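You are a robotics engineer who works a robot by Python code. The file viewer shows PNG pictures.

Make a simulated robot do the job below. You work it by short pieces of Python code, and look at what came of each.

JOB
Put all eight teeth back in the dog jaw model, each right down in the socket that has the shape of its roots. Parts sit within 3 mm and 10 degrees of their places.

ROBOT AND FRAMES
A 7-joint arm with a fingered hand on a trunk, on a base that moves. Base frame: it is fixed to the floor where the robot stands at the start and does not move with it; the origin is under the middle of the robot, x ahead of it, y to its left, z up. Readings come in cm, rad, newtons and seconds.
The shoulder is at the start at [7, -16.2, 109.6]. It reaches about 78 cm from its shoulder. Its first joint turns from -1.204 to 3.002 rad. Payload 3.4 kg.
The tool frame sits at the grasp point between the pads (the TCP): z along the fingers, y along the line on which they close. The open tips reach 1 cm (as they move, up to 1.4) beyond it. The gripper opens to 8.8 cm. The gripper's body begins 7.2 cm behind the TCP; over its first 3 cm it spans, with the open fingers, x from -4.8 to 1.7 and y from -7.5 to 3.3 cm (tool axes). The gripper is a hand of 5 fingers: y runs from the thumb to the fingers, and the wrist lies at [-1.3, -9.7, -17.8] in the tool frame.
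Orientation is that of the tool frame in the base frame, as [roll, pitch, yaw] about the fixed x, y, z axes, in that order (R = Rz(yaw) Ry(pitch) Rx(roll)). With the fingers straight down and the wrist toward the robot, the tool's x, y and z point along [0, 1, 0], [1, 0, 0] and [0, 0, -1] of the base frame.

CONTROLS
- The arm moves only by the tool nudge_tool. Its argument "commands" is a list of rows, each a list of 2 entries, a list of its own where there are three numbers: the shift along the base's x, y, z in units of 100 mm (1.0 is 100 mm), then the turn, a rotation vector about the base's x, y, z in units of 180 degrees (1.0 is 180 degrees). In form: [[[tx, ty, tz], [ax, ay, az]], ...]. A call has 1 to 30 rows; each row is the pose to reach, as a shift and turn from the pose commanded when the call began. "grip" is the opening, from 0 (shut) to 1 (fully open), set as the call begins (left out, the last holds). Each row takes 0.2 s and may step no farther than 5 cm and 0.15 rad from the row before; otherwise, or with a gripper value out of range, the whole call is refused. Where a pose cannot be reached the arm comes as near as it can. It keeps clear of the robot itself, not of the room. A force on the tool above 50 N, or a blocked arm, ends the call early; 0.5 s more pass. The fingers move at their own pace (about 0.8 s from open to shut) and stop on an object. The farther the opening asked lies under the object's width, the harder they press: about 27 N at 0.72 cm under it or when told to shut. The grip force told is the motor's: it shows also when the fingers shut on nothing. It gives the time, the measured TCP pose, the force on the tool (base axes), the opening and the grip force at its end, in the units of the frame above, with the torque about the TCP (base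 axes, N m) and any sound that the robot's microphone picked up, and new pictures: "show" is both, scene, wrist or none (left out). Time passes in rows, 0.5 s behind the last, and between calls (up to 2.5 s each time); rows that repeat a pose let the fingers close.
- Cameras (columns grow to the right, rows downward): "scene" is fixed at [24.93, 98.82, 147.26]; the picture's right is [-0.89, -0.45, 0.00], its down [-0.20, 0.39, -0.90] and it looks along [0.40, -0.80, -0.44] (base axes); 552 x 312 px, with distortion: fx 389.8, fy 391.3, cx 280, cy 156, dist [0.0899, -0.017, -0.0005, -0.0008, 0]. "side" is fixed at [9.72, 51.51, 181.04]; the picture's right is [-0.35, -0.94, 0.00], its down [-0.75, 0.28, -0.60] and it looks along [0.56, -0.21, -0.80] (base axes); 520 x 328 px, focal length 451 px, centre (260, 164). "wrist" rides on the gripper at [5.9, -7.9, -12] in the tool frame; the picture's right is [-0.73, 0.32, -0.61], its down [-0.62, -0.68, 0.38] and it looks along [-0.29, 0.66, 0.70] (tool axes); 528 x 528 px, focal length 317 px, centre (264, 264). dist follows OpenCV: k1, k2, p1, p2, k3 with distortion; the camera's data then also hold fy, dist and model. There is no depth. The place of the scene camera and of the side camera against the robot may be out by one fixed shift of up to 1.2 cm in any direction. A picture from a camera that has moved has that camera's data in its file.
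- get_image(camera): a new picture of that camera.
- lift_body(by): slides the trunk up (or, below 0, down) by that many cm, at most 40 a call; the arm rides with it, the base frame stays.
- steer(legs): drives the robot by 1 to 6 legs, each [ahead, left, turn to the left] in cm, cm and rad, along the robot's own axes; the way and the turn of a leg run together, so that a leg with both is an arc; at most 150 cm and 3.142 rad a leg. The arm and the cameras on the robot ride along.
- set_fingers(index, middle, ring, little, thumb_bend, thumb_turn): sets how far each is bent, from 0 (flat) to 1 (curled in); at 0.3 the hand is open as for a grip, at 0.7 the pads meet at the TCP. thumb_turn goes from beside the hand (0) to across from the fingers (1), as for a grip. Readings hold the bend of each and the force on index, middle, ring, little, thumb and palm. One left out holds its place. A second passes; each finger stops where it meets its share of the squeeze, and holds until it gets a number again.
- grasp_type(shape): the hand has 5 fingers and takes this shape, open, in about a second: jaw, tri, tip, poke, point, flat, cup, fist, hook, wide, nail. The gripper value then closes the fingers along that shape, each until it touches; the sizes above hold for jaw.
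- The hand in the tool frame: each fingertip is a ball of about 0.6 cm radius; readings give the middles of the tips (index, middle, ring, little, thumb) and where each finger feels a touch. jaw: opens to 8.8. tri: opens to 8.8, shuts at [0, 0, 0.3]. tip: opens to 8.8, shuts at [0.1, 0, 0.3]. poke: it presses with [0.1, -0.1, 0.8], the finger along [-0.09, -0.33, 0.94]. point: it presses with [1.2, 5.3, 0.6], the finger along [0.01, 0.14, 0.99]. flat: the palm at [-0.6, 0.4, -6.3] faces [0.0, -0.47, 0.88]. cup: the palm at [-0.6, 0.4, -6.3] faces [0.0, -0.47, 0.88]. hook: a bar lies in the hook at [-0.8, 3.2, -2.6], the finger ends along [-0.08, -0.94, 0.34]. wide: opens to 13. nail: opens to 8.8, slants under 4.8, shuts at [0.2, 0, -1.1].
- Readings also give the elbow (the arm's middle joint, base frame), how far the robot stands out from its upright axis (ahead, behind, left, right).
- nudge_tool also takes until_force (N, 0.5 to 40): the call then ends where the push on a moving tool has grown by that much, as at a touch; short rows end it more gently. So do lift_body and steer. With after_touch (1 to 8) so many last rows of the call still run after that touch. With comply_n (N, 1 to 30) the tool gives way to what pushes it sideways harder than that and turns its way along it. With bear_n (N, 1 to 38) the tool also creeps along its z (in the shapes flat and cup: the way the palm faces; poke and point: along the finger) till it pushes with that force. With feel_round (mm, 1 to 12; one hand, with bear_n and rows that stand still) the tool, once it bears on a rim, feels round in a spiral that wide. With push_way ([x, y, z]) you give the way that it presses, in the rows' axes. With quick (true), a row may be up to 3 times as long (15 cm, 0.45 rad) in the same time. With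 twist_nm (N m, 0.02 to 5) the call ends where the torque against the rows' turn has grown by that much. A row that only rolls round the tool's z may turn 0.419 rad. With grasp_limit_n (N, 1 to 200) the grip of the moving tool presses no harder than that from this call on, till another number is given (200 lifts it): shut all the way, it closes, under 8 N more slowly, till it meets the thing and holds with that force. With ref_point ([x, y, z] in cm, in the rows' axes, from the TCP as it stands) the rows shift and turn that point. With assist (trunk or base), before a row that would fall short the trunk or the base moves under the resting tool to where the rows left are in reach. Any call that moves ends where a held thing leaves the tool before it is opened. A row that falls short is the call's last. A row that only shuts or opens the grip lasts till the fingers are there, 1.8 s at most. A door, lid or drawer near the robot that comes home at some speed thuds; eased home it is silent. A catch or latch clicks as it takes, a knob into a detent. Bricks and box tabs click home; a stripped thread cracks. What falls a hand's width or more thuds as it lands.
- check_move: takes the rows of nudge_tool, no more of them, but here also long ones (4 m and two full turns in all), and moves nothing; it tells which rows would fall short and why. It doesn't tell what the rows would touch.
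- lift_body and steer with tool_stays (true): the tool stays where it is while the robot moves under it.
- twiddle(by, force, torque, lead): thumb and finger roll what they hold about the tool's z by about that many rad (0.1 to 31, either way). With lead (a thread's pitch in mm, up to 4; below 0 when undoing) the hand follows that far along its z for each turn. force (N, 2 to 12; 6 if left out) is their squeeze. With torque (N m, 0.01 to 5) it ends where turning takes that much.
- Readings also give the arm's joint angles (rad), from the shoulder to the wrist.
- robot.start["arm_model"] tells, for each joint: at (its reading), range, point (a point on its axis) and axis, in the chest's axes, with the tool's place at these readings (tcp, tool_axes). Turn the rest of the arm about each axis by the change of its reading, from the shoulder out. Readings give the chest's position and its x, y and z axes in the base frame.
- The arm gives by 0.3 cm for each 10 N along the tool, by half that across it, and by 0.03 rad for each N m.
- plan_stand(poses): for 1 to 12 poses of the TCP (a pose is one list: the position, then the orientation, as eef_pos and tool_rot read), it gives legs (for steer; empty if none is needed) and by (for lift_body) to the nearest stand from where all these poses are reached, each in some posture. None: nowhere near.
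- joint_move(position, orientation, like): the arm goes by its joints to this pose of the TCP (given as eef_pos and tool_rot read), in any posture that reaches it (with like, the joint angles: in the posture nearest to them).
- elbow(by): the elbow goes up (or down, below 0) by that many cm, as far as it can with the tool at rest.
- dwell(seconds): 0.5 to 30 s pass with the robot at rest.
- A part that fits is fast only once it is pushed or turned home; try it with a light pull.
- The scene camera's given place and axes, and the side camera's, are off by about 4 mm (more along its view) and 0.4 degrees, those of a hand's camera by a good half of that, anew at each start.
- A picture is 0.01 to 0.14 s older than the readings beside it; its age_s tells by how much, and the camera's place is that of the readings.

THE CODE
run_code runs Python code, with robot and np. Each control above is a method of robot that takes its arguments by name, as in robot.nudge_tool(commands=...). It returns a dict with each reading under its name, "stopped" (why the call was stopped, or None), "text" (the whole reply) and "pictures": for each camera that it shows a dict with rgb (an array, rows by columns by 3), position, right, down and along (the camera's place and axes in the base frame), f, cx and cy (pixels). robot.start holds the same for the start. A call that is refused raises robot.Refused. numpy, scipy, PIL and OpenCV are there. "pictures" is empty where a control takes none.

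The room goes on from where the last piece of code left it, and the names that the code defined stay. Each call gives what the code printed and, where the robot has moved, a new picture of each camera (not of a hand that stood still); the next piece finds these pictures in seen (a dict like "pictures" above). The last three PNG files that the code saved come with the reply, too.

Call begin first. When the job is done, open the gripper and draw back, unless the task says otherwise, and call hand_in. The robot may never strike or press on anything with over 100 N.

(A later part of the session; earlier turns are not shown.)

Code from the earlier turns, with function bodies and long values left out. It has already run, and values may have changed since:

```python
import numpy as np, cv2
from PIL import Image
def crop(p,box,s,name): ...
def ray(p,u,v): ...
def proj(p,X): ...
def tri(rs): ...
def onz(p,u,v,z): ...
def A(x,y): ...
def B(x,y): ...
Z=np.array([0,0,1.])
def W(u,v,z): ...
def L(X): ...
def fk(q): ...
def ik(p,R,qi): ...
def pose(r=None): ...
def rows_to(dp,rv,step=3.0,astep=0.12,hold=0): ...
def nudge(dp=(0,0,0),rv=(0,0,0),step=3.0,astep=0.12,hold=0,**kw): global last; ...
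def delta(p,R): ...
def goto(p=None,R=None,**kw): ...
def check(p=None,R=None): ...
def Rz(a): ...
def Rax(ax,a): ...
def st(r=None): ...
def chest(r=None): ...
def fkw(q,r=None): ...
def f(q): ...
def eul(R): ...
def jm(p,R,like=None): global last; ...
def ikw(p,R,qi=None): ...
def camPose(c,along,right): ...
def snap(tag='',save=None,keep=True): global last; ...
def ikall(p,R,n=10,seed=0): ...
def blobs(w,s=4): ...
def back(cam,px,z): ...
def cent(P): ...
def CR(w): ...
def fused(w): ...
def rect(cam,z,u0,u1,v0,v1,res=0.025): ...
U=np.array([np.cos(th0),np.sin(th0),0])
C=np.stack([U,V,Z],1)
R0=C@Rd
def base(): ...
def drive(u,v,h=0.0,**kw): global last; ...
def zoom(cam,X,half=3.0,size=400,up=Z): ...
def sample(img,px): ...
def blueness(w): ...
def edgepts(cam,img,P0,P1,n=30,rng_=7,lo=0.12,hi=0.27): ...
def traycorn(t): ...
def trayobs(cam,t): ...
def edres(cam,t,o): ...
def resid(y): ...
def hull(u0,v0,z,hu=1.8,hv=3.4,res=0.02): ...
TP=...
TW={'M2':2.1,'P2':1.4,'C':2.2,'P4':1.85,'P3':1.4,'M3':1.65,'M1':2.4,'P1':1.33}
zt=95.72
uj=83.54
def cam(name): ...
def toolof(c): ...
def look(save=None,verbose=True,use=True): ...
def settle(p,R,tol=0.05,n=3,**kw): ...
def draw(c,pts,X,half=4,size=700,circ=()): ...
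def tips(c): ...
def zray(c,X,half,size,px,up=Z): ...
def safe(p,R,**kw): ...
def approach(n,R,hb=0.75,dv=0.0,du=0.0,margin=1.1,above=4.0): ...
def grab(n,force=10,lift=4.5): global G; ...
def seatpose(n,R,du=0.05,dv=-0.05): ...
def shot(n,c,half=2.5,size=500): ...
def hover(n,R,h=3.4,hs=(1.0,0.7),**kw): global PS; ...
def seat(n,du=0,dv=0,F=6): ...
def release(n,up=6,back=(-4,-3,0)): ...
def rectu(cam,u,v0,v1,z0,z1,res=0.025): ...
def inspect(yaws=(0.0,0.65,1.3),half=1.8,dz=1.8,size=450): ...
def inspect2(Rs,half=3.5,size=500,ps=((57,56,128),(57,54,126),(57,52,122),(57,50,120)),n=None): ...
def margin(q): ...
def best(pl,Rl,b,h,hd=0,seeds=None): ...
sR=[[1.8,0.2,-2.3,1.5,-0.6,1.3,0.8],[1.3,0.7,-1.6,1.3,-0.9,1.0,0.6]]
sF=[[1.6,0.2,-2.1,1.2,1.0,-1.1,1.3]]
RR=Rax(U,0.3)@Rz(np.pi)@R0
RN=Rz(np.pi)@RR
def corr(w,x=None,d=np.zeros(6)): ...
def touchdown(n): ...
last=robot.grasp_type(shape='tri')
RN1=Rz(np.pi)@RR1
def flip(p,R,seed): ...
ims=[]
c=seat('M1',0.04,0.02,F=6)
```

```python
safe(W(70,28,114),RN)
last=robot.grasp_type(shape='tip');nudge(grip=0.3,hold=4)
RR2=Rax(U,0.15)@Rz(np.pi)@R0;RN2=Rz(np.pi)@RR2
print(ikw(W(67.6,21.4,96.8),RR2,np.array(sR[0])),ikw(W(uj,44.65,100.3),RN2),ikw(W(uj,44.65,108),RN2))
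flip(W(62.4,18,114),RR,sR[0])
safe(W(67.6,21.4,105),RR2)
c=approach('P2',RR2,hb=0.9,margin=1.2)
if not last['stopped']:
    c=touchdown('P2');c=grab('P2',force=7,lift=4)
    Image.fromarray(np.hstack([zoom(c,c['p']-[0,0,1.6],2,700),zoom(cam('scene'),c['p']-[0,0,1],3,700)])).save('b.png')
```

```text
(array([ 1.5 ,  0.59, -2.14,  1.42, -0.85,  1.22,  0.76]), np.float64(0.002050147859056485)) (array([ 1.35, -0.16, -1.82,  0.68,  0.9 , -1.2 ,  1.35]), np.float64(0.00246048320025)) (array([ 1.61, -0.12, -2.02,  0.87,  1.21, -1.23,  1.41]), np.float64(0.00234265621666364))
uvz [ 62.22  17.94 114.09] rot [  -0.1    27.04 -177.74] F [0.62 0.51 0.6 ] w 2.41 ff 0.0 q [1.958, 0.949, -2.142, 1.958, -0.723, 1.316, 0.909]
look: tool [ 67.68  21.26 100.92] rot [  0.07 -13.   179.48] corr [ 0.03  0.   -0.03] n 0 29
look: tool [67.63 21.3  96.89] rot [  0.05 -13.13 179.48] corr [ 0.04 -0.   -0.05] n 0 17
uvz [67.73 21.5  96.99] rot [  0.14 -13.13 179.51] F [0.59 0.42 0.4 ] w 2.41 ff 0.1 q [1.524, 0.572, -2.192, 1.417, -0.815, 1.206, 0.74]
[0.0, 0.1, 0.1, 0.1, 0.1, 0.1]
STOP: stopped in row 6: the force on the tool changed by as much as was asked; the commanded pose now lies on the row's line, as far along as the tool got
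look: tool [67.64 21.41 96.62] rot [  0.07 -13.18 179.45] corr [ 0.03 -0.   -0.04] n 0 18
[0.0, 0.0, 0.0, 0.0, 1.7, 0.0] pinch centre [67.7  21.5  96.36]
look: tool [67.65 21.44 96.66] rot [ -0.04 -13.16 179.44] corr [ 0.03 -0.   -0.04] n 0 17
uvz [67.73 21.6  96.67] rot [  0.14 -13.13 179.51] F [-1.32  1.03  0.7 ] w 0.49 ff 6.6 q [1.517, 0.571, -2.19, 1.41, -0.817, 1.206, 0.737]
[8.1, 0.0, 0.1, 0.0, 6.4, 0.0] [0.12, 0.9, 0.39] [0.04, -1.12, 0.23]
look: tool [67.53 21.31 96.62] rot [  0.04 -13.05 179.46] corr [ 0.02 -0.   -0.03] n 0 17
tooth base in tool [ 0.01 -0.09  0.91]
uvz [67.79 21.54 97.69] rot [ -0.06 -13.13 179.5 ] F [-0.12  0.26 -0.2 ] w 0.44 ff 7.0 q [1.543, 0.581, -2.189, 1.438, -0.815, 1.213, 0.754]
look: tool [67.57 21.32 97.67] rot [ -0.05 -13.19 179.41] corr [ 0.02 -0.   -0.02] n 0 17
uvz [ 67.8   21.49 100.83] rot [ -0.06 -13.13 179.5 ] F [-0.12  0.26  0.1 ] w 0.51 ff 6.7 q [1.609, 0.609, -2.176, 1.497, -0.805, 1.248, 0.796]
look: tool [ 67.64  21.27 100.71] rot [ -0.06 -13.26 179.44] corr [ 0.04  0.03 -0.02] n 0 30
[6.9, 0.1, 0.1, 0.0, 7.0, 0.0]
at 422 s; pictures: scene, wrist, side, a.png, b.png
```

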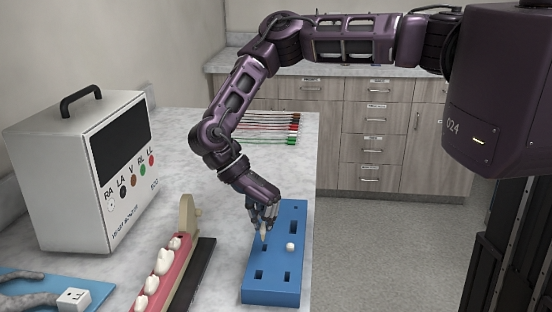

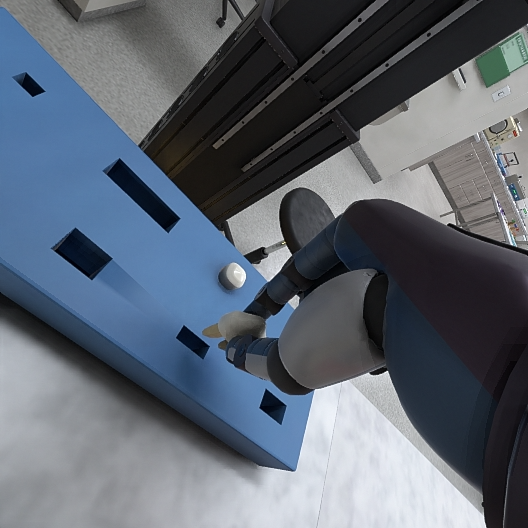

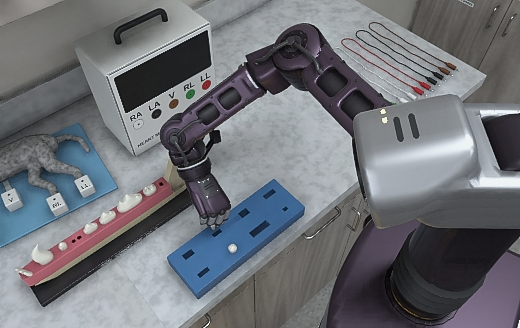

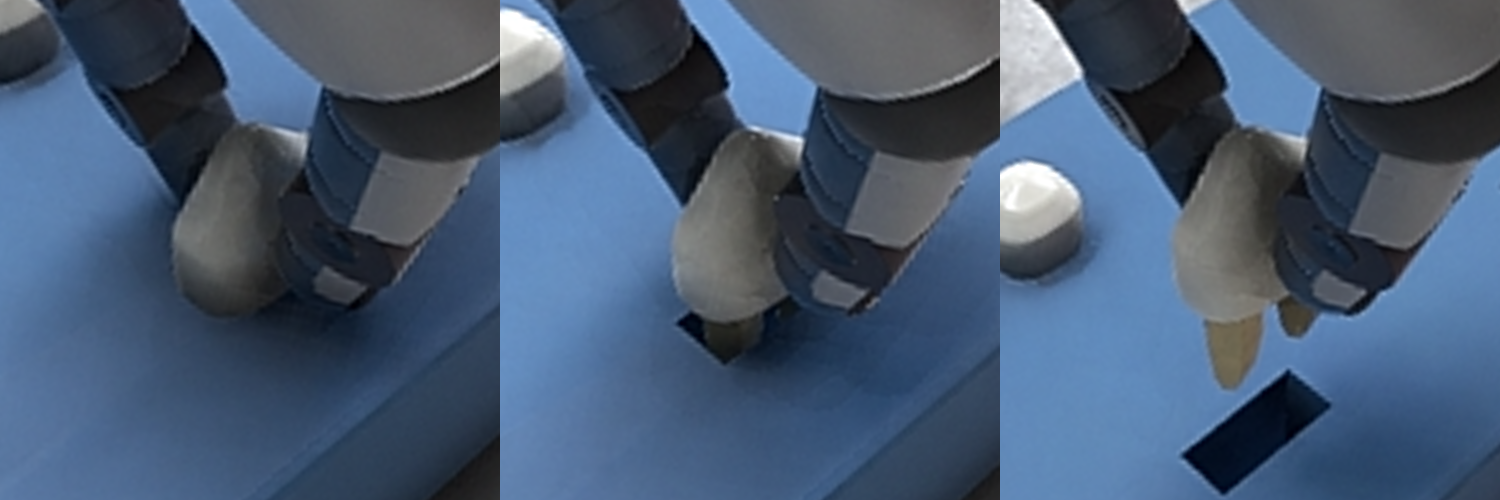

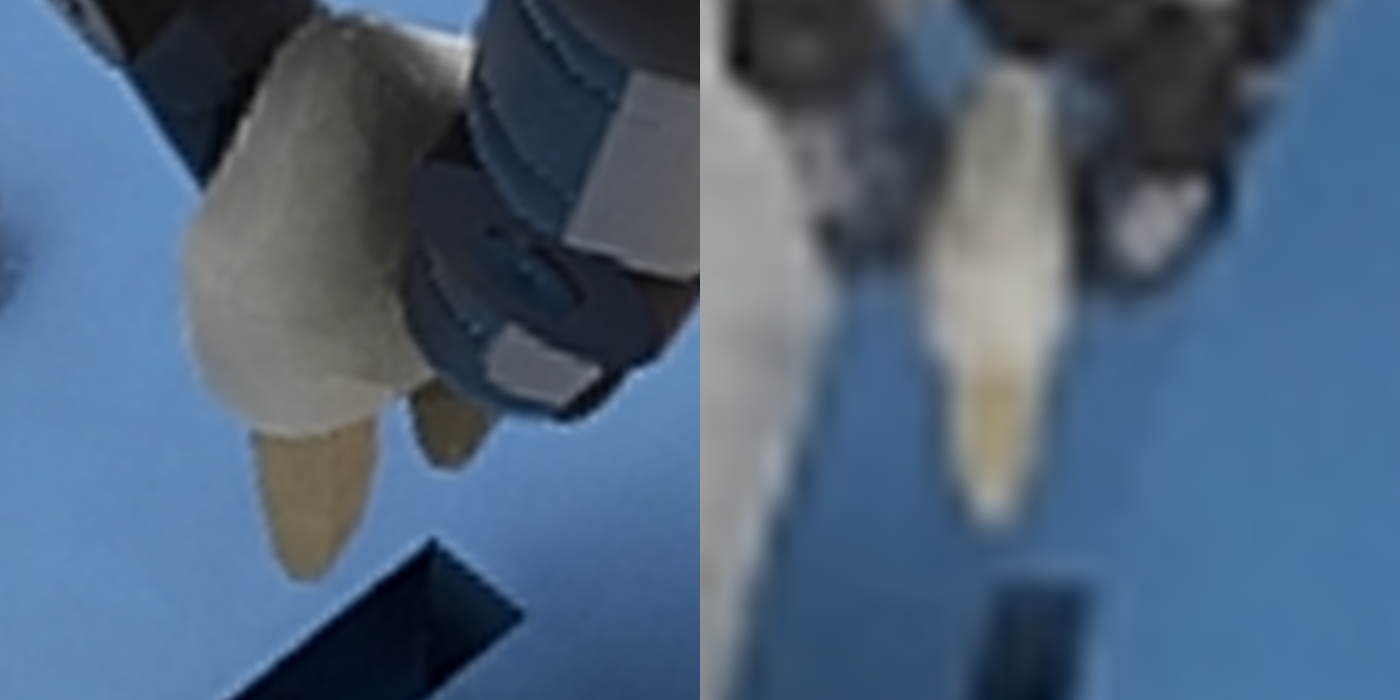

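```python
safe(W(66,24,108),RR2);safe(W(62,28,116),RR)
flip(W(70,28,114),RN,sF[0])
safe(W(79,43,109),RN2)
c=hover('P2',RN2,h=3.0,hs=(0.6,),du=0.0,dv=-0.02);st()
```

```text
uvz [ 69.97  28.02 114.12] rot [-16.84   0.03   0.  ] F [ 0.05 -0.44 -0.2 ] w 0.56 ff 6.9 q [2.213, 0.161, -2.379, 2.084, 1.358, -1.237, 2.026]
look: tool [ 83.68  44.75 103.18] rot [-8.42 -0.   -0.09] corr [0. 0. 0.] n 0 0
uvz [ 83.67  44.85 102.49] rot [-8.37 -0.08 -0.16] F [-0.13  0.8  -0.3 ] w 0.57 ff 7.3 q [1.431, -0.113, -1.812, 0.798, 0.941, -1.272, 1.37]
look: tool [ 83.63  44.84 102.5 ] rot [-8.43 -0.07 -0.14] corr [0. 0. 0.] n 0 0
to seat [-0.01 -0.08 -2.36]
uvz [ 83.67  44.85 102.49] rot [-8.37 -0.08 -0.16] F [-0.13  0.8  -0.3 ] w 0.57 ff 7.3 q [1.431, -0.113, -1.812, 0.798, 0.941, -1.272, 1.37]
at 435 s; pictures: scene, wrist, side, a.png
```

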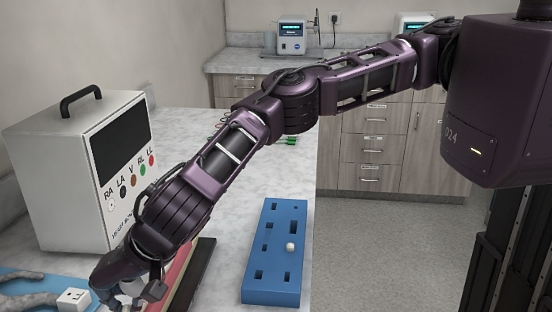

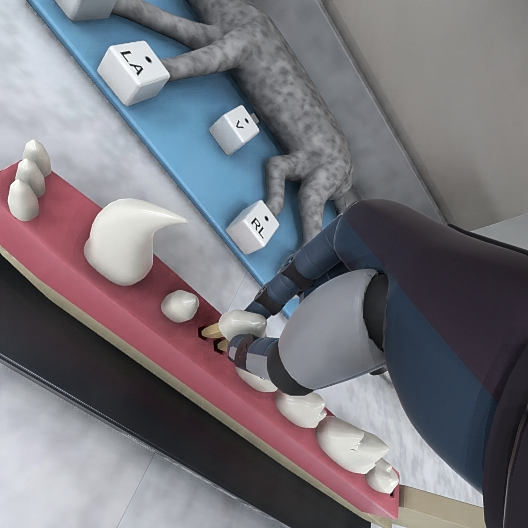

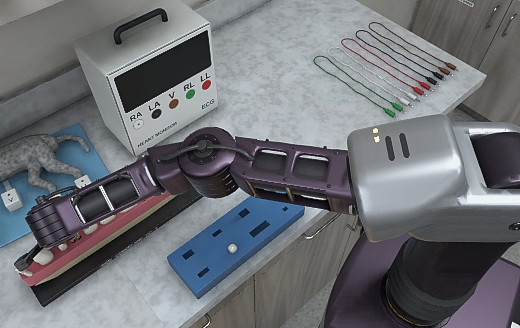

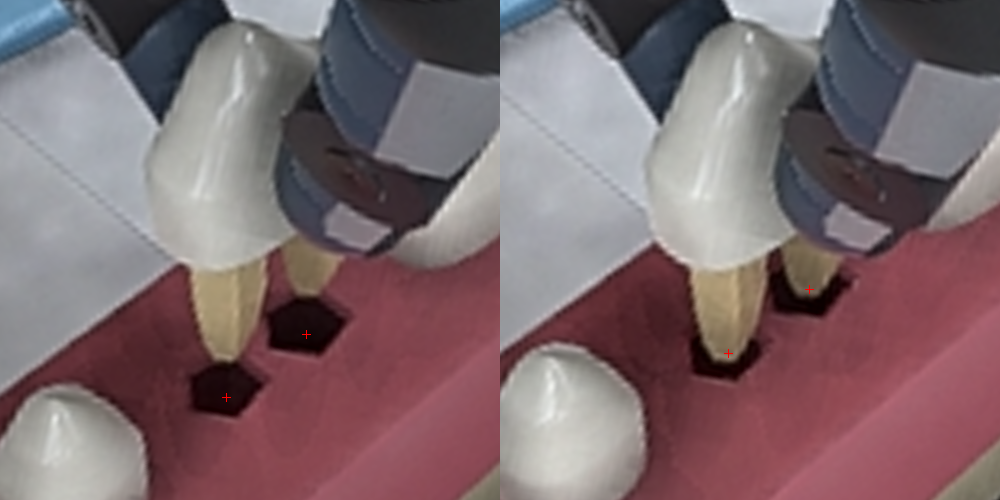

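```python
nudge(W(0,-0.03,-0.9),step=0.2,until_force=3);st();c=look();Image.fromarray(shot('P2',c,2.5,600)).save('c.png')
if not last['stopped']:
    c=seat('P2',0,0,F=5)
    if abs((c['p']-PS)[2])<0.16:release('P2',up=7,back=(-6,-6,0))
```

```text
uvz [ 83.76  44.94 101.6 ] rot [-8.37 -0.08 -0.16] F [-0.11 -0.28 -0.5 ] w 0.45 ff 6.7 q [1.389, -0.12, -1.758, 0.766, 0.876, -1.274, 1.347]
look: tool [ 83.71  44.9  101.6 ] rot [-8.41 -0.   -0.12] corr [0. 0. 0.] n 0 0
uvz [ 83.81  44.88 100.38] rot [-8.37 -0.08 -0.16] F [1.08 0.02 0.  ] w 0.45 ff 7.4 q [1.365, -0.131, -1.763, 0.74, 0.862, -1.253, 1.349]
STOP: stopped in row 5: the force on the tool changed by as much as was asked; the commanded pose now lies on the row's line, as far along as the tool got
uvz [ 83.67  44.83 100.32] rot [-8.37 -0.08 -0.16] F [ 0.96 -1.43  1.1 ] w 0.45 ff 7.2 q [1.36, -0.14, -1.759, 0.719, 0.86, -1.246, 1.34]
look: tool [ 83.66  44.83 100.28] rot [-8.36 -0.07 -0.15] corr [0. 0. 0.] n 0 0
above seat [0.04 0.07 0.14] [7.4, 0.0, 0.1, 0.0, 7.3, 0.0]
uvz [ 83.62  44.88 100.2 ] rot [-8.37 -0.08 -0.16] F [ 0.08  0.5  -0.5 ] w 2.74 ff 0.1 q [1.36, -0.136, -1.761, 0.73, 0.859, -1.25, 1.347]
look: tool [ 77.61  38.65 107.27] rot [-8.37 -0.04 -0.14] corr [0. 0. 0.] n 0 0
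at 446 s; pictures: scene, wrist, side, c.png, a.png, b.png
```

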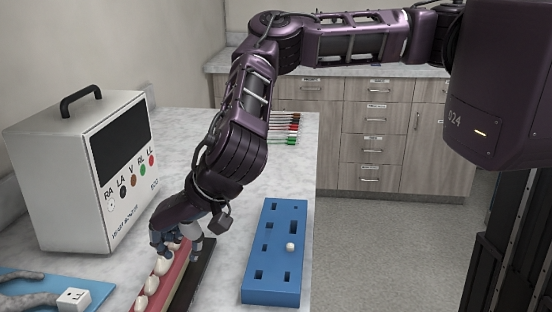

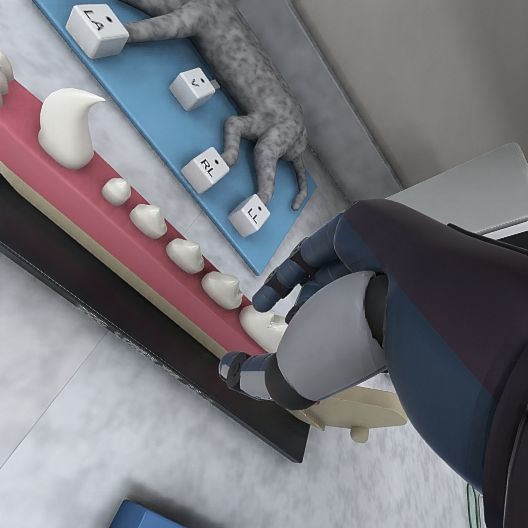

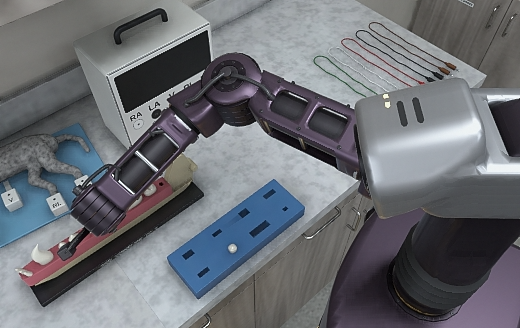

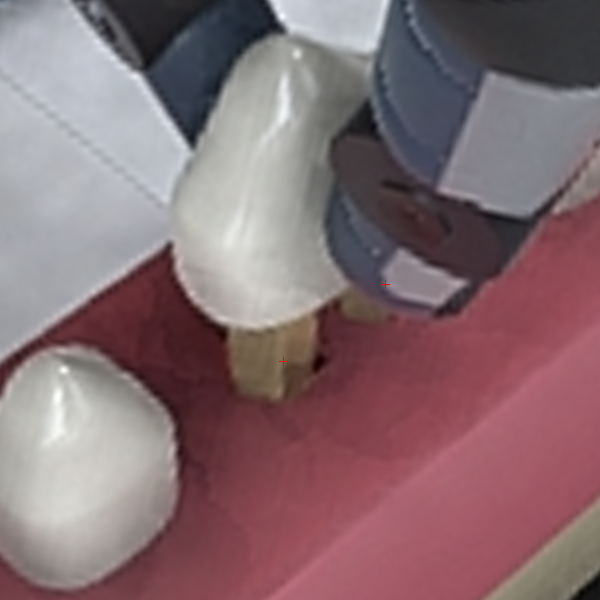

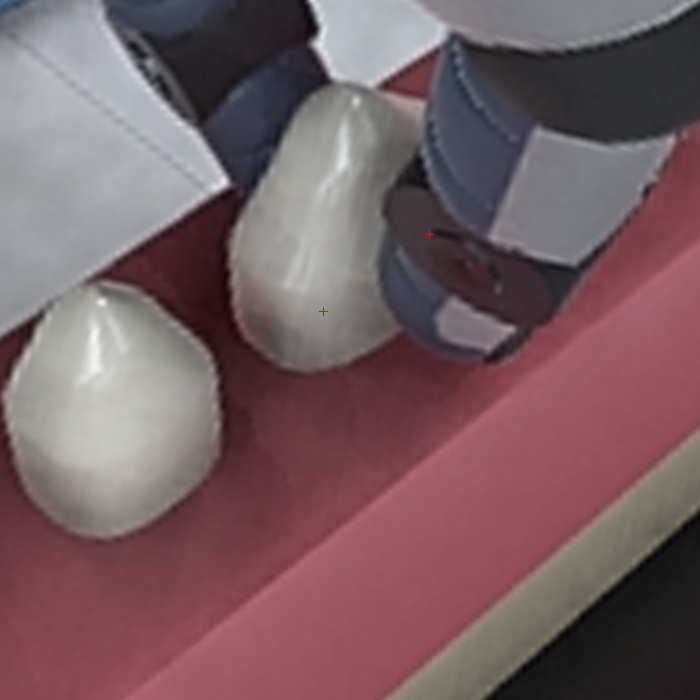

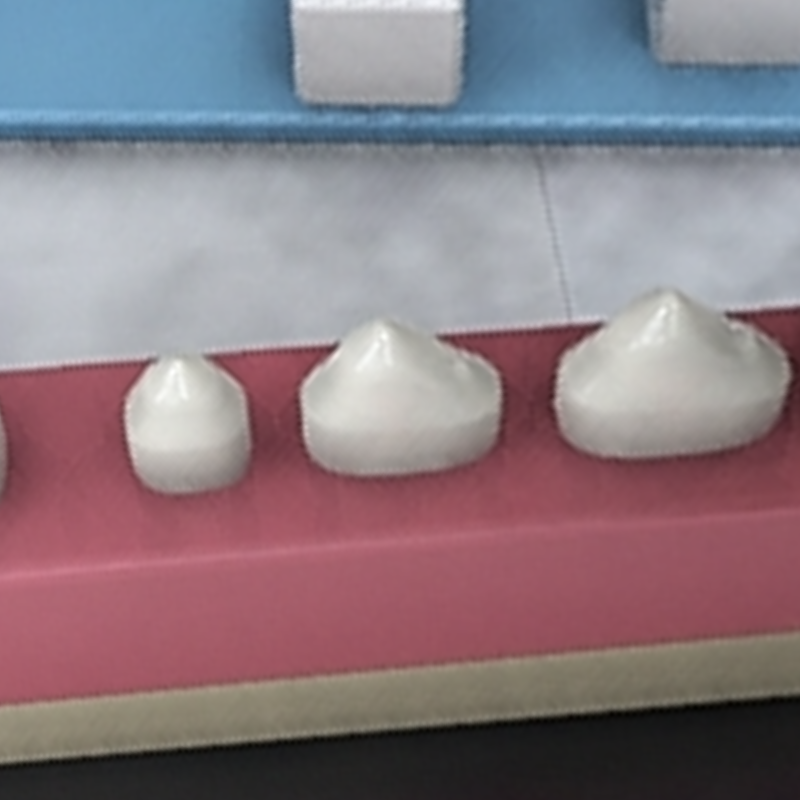

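```python
RM=Rax(U,-0.38)@R0
for b,hd,h in[((17,21),0,120),((17,21),0,128),((18,22),0.15,120),((18,22),-0.1,120),((19,24),0,118)]:
    o=[best(p,C.T@RM,b,h,hd,sF) for p in[(62.4,21.4,96.8),(62.4,21.4,108),(83.5,24.2,100.3),(83.5,24.2,108)]]
    print(b,hd,h,[None if q is None else round(margin(q),2) for q in o])
safe(W(72,28,116),RM);print(last['chest position'])
```

```text
(17, 21) 0 120 [0.2, 0.23, 0.18, 0.13]
(17, 21) 0 128 [0.14, 0.22, 0.17, 0.18]
(18, 22) 0.15 120 [0.12, 0.22, 0.2, 0.17]
(18, 22) -0.1 120 [0.19, 0.24, 0.12, 0.1]
(19, 24) 0 118 [0.21, 0.24, 0.2, 0.17]
[15.16, 29.13, 134.55]
at 448 s; pictures: scene, wrist, side
```

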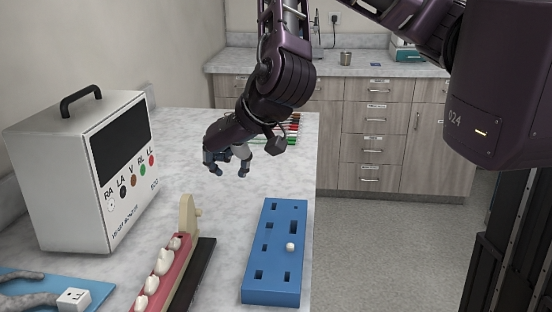

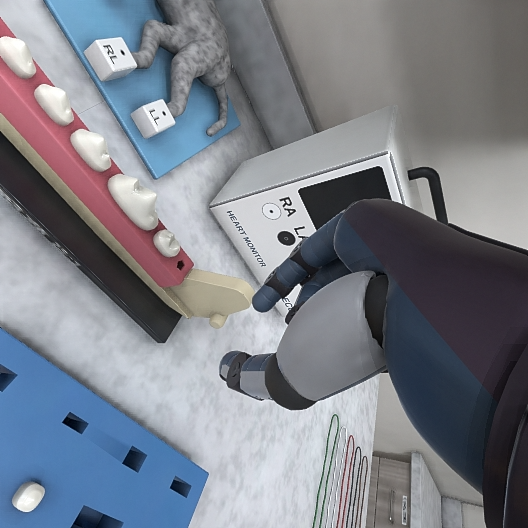

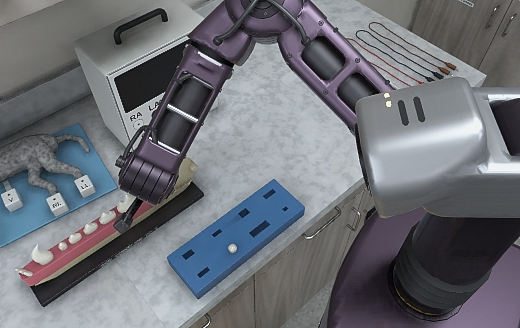

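```python
drive(19,23,0.0);st()
safe(W(66,22,114),RM)
last=robot.lift_body(by=float(121-last['chest position'][2]),tool_stays=True);print(last['stopped']);st()
safe(W(62.4,21.4,104),RM)
c=approach('M3',RM,hb=0.9,margin=1.2,du=-0.02)
if not last['stopped']:
    c=touchdown('M3')
Image.fromarray(np.hstack([draw(c,[W(*TP['M3'],zt+.7)],c['p'],3,700),zoom(cam('scene'),c['p'],5,700)])).save('a.png')
```

```text
base [19.11 23.05] -0.0030999999999999917
uvz [ 66.76  14.77 115.93] rot [-21.48   3.33 -16.94] F [-0.5  -0.77 -1.2 ] w 2.73 ff 0.1 q [2.128, 0.194, -2.3, 1.969, 1.365, -1.372, 1.868]
None
uvz [ 65.96  21.98 114.03] rot [-21.72  -0.18  -0.07] F [-0.39 -0.18 -0.5 ] w 2.73 ff 0.1 q [2.379, 0.136, -2.119, 1.915, 1.566, -1.328, 1.506]
look: tool [ 62.54  21.34 100.81] rot [-21.68  -0.11  -0.04] corr [ 0.09 -0.19 -0.  ] n 0 50
look: tool [62.44 21.4  96.77] rot [-21.72  -0.12  -0.04] corr [ 0.   -0.14  0.05] n 0 60
uvz [62.4  21.53 96.74] rot [-21.72  -0.09   0.02] F [0.46 0.36 0.2 ] w 2.88 ff 0.1 q [2.044, -0.019, -2.316, 2.08, 1.175, -1.302, 2.026]
[0.1, 0.1, 0.0, 0.0, 0.0, 0.0]
STOP: stopped in row 4: the force on the tool changed by as much as was asked; the commanded pose now lies on the row's line, as far along as the tool got
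look: tool [62.38 21.59 96.64] rot [-21.72  -0.08  -0.02] corr [ 0.01 -0.02  0.06] n 0 41
[0.3, 0.1, 0.1, 0.1, 2.0, 0.0] pinch centre [62.32 21.45 96.41]
look: tool [62.44 21.31 96.64] rot [-21.71  -0.11  -0.03] corr [ 0.08 -0.15 -0.03] n 0 55
at 463 s; pictures: scene, wrist, side, a.png
```

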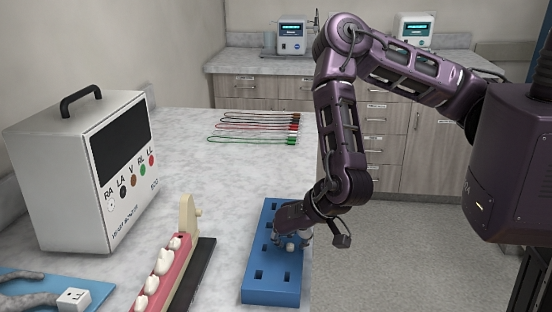

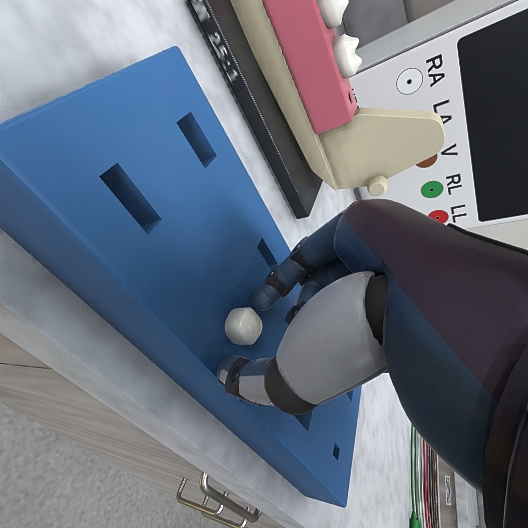

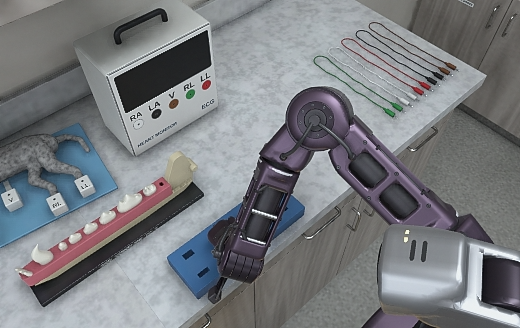

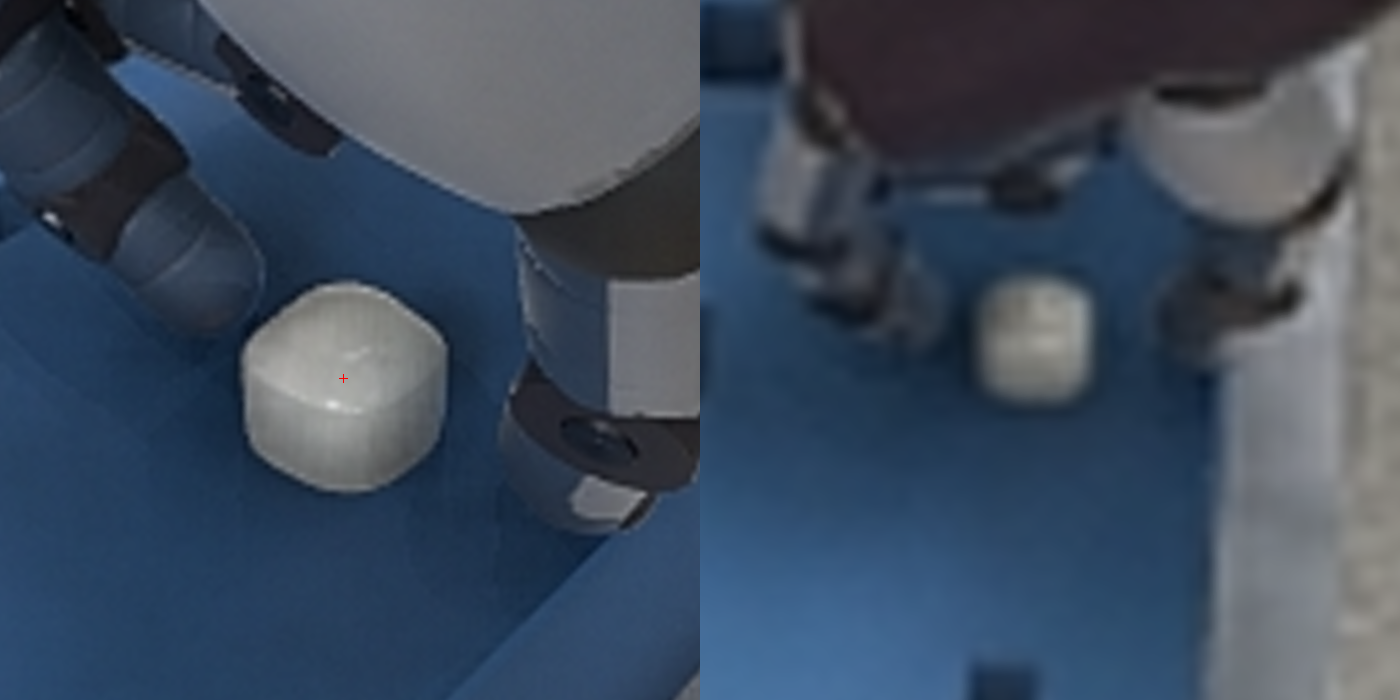

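```python
nudge(W(0.13,0.17,0.03),hold=1);c=look()
Image.fromarray(np.hstack([draw(c,[W(*TP['M3'],zt+.7)],c['p'],3,600),zoom(cam('scene'),c['p'],5,600)])).save('c.png')
c=grab('M3',force=7,lift=4)
Image.fromarray(zoom(c,c['p']-[0,0,1.6],1.8,600)).save('b.png')
```

```text
look: tool [62.61 21.66 96.75] rot [-21.83  -0.07  -0.06] corr [-0.03 -0.04  0.05] n 0 43
uvz [62.61 21.8  96.67] rot [-21.72  -0.09   0.02] F [ 0.35 -0.77 -0.5 ] w 1.41 ff 6.4 q [2.039, -0.021, -2.316, 2.072, 1.175, -1.302, 2.021]
[6.1, 0.1, 0.0, 0.1, 5.9, 0.0] [0.13, 1.07, 0.3] [0.04, -1.32, 0.16]
look: tool [62.58 21.68 96.7 ] rot [-21.81  -0.07  -0.06] corr [-0.03 -0.04  0.05] n 0 42
tooth base in tool [ 0.13 -0.16  1.  ]
uvz [62.48 21.62 97.75] rot [-21.72  -0.09   0.02] F [ 0.2   0.25 -0.4 ] w 1.41 ff 7.3 q [2.063, -0.009, -2.299, 2.082, 1.197, -1.306, 2.002]
look: tool [62.53 21.51 97.7 ] rot [-21.73  -0.12  -0.04] corr [ 0.05 -0.13  0.02] n 0 66
uvz [ 62.64  21.67 100.83] rot [-21.72  -0.09   0.02] F [ 0.62 -0.34  0.2 ] w 1.42 ff 6.8 q [2.133, 0.028, -2.248, 2.1, 1.264, -1.314, 1.939]
look: tool [ 62.58  21.48 100.71] rot [-21.71  -0.07  -0.04] corr [-0.01 -0.19 -0.04] n 0 48
[6.0, 0.1, 0.0, 0.0, 5.9, 0.0]
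at 469 s; pictures: scene, wrist, side, c.png, a.png, b.png
```

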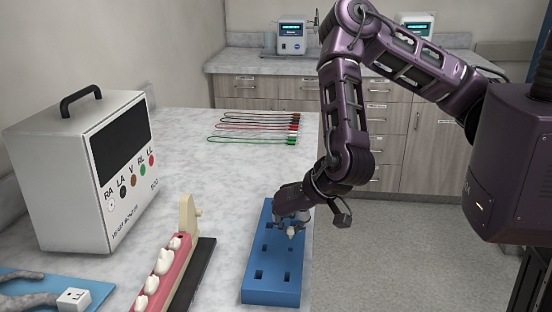

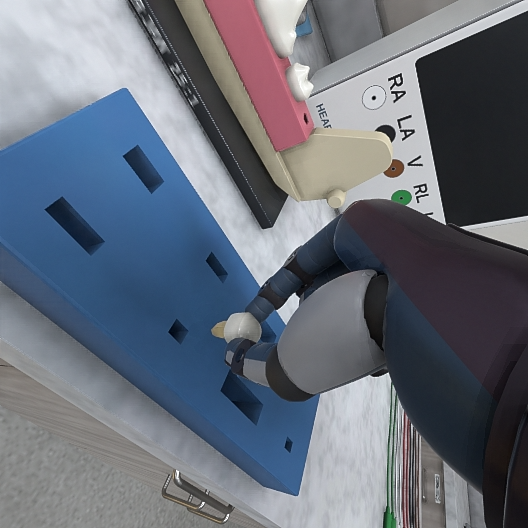

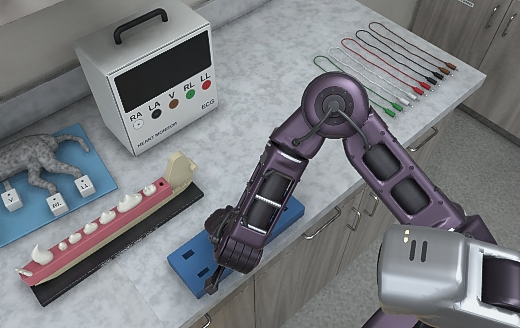

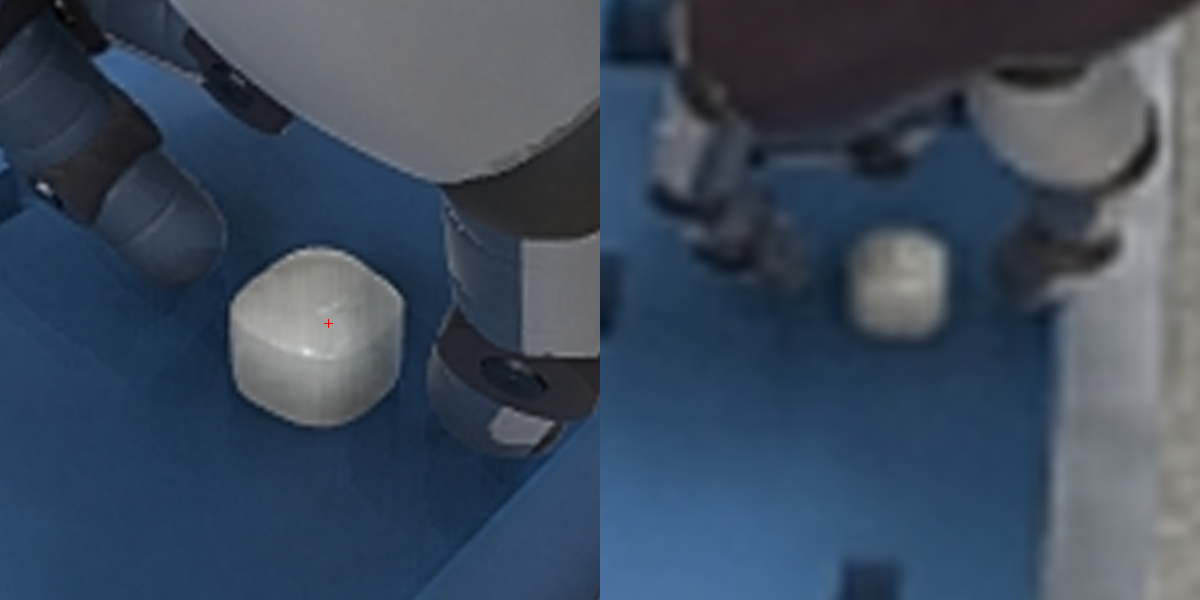

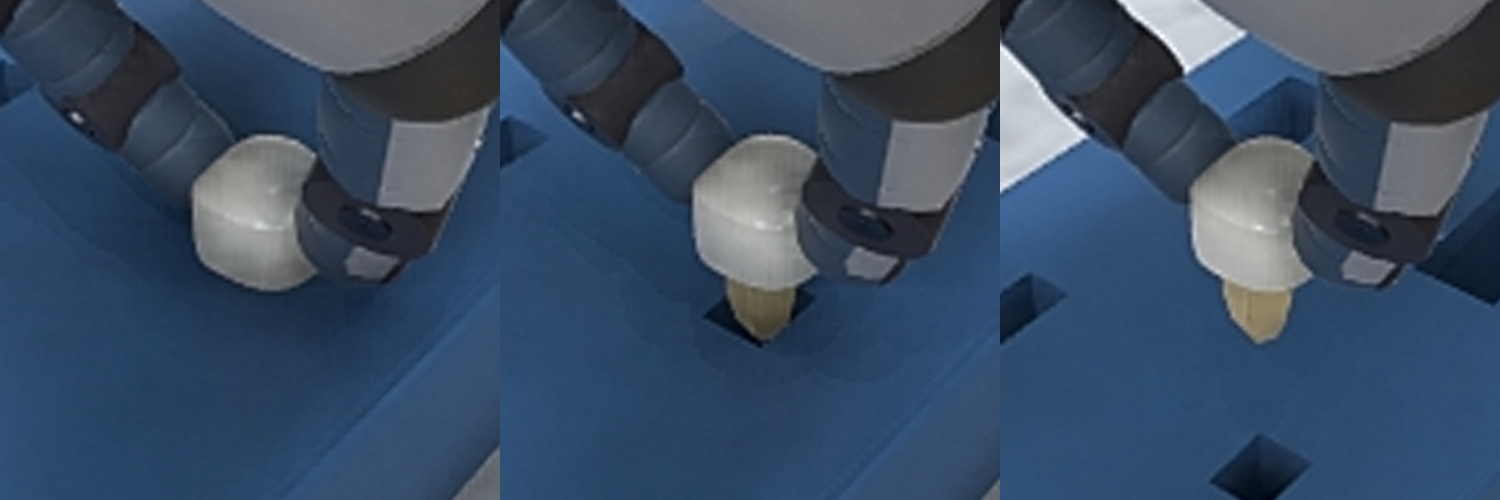

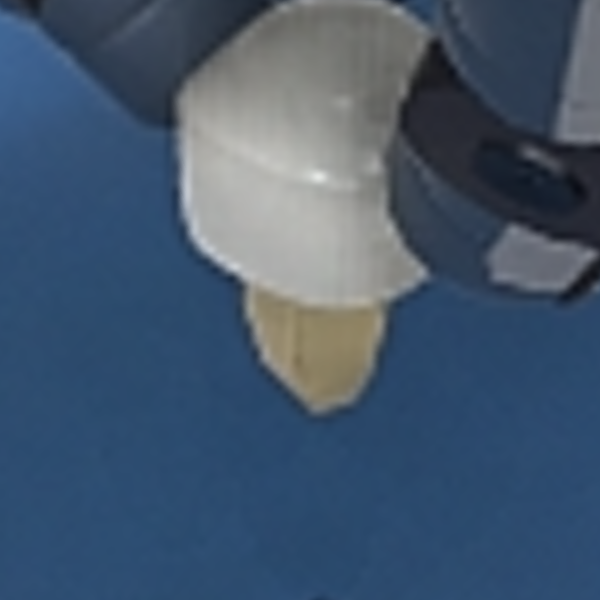

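```python
safe(W(62.4,22,110),RM);safe(W(58,42,120),RM)
o=inspect2([Rz(y)@RM for y in(0,0.3,0.6,0.9)],half=2.0,size=380,n='M3',ps=((57,52,126),(57,49,124),(57,46,122),(57,42,120)))
print([L(c['p']) for s1,c in o])
Image.fromarray(np.hstack([zoom(c,c['p']+c['R']@np.array([0.3,0,1.2]),1.5,380,up=c['R']@G['R'].T@Z) for s1,c in o])).save('b.png')
```

```text
Traceback (most recent call last):
  File "code77", line 2, in <module>
    safe(W(62.4,22,110),RM);safe(W(58,42,120),RM)
                            ~~~~^^^^^^^^^^^^^^^^^
  File "code35", line 4, in safe
    if not c.startswith('every'):raise Exception(c)
                                 ^^^^^^^^^^^^^^^^^^
Exception: would fall short: row 6, 7, 8 (row 6: the arm would meet the robot's body; short by 1.4 cm and 0.0 rad; no clear posture reaches the last pose from here; it does with the base 7.1 cm ahead and 7.1 to the left; it does with the tool turned by [0.244, 0.087, 0.0] rad about the base axes; with assist the robot looks for a place from which the rows are in reach)
fingertips at the last pose, as now bent (base frame): [[40.4, 60.3, 119.6], [38.7, 61.0, 124.8], [38.9, 59.9, 125.8], [39.1, 59.1, 126.5], [38.1, 59.4, 119.7]]
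at 471 s; pictures: scene, wrist, side
```

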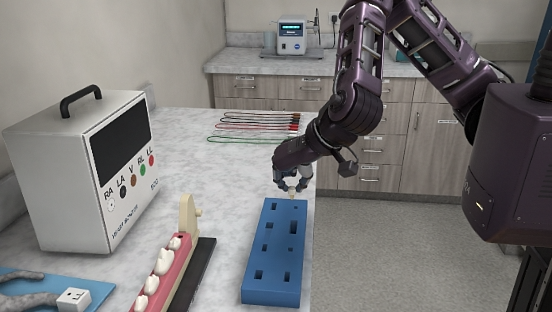

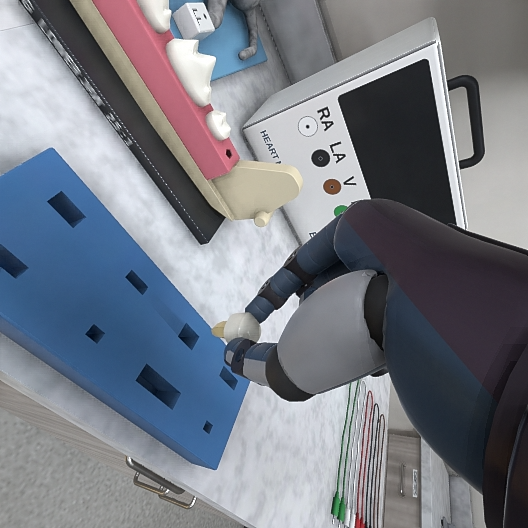

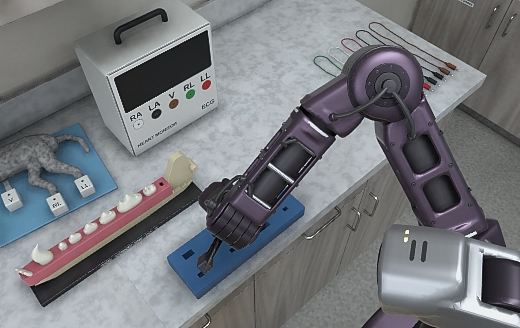

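```python
safe(W(62,36,116),Rz(0.1)@R0);safe(W(59,46,120),Rz(0.1)@R0)
o=inspect2([Rz(y)@R0 for y in(0,0.3,0.6,0.95)],half=2.0,size=380,n='M3',ps=((58,53,126),(58,50,124),(59,47,122),(60,44,118)))
print([L(c['p']) for s1,c in o])
Image.fromarray(np.hstack([zoom(c,c['p']+c['R']@np.array([0.3,0,1.2]),1.5,380,up=c['R']@G['R'].T@Z) for s1,c in o])).save('b.png')
```

```text
[array([ 59.99,  43.86, 118.02]), array([ 58.91,  46.95, 121.92]), array([ 57.94,  49.92, 124.03]), array([ 58.02,  53.06, 125.85])]
at 478 s; pictures: scene, wrist, side, a.png, b.png
```

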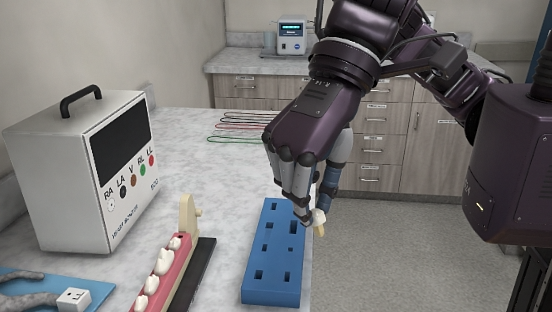

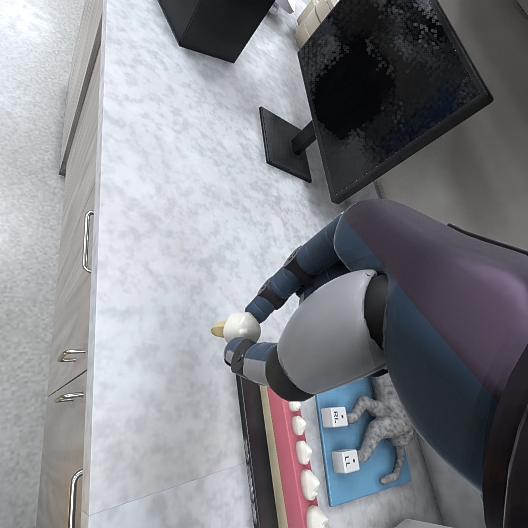

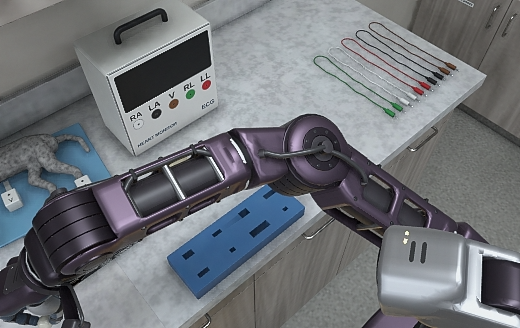

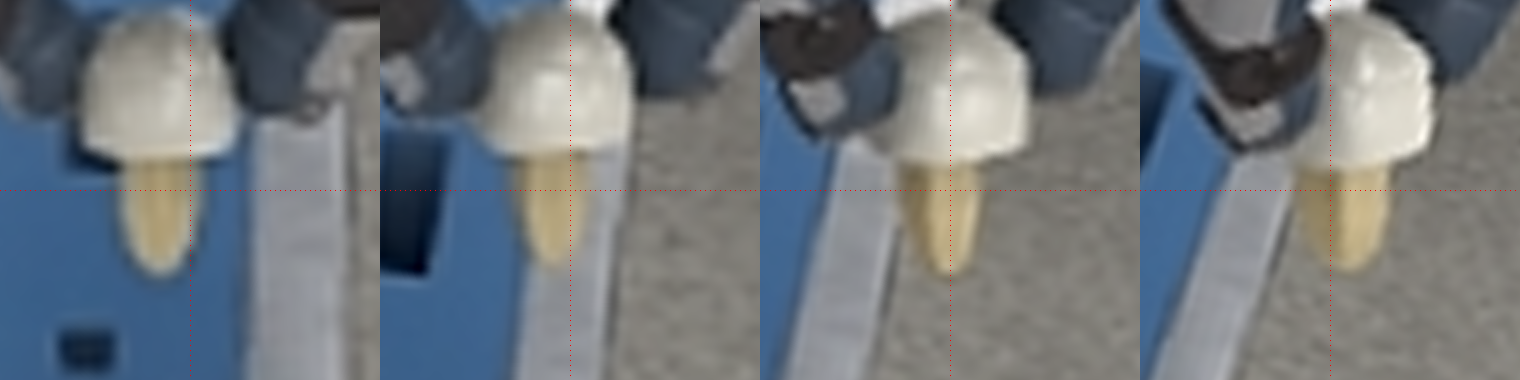

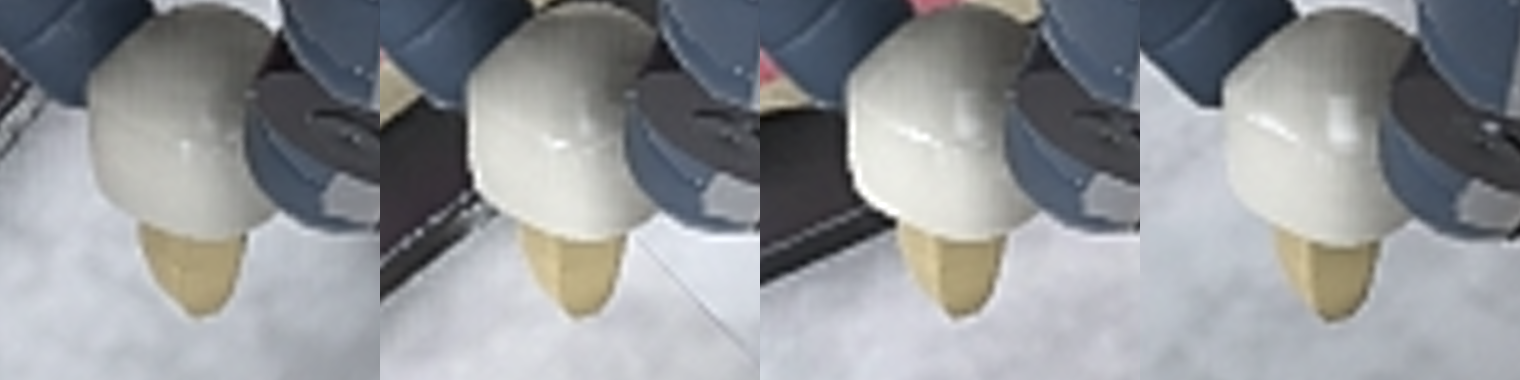

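```python
safe(W(62,38,117),Rz(0.1)@R0);safe(W(72,28,112),RM)
RM2=Rz(-0.27)@RM
safe(W(80,25,109),RM2)
PS=seatpose('M3',RM2,du=0.0,dv=-0.05);print(L(PS),ikw(PS,RM2))
safe(PS+[0,0,6],RM2,until_force=4,step=1);nudge([0,0,-3],step=0.5,until_force=3);c=settle(PS+[0,0,2.9],RM2,until_force=3);st()
ims=[shot('M3',c)]
nudge([0,0,-0.9],step=0.3,until_force=3);c=look();st();ims+=[shot('M3',c),zoom(cam('scene'),c['p']+[0,0,1],6,500)]
Image.fromarray(np.hstack(ims)).save('a.png')
```

```text
[ 83.76  24.34 100.22] (array([ 1.67, -0.21, -2.11,  0.67,  1.32, -1.35,  1.12]), np.float64(0.004256753877203389))
look: tool [ 83.71  24.32 103.03] rot [-21.81   2.83 -15.2 ] corr [0. 0. 0.] n 0 0
uvz [ 83.67  24.28 103.1 ] rot [-21.83   2.8  -15.19] F [0.49 0.46 0.1 ] w 1.29 ff 6.7 q [1.7, -0.194, -2.011, 0.688, 1.265, -1.41, 1.086]
look: tool [ 83.74  24.28 102.05] rot [-21.82   2.83 -15.21] corr [0. 0. 0.] n 0 0
uvz [ 83.66  24.34 102.08] rot [-21.83   2.8  -15.19] F [-0.53  0.31 -0.6 ] w 1.29 ff 7.1 q [1.681, -0.197, -2.014, 0.679, 1.257, -1.4, 1.091]
at 491 s; pictures: scene, wrist, side, a.png
```

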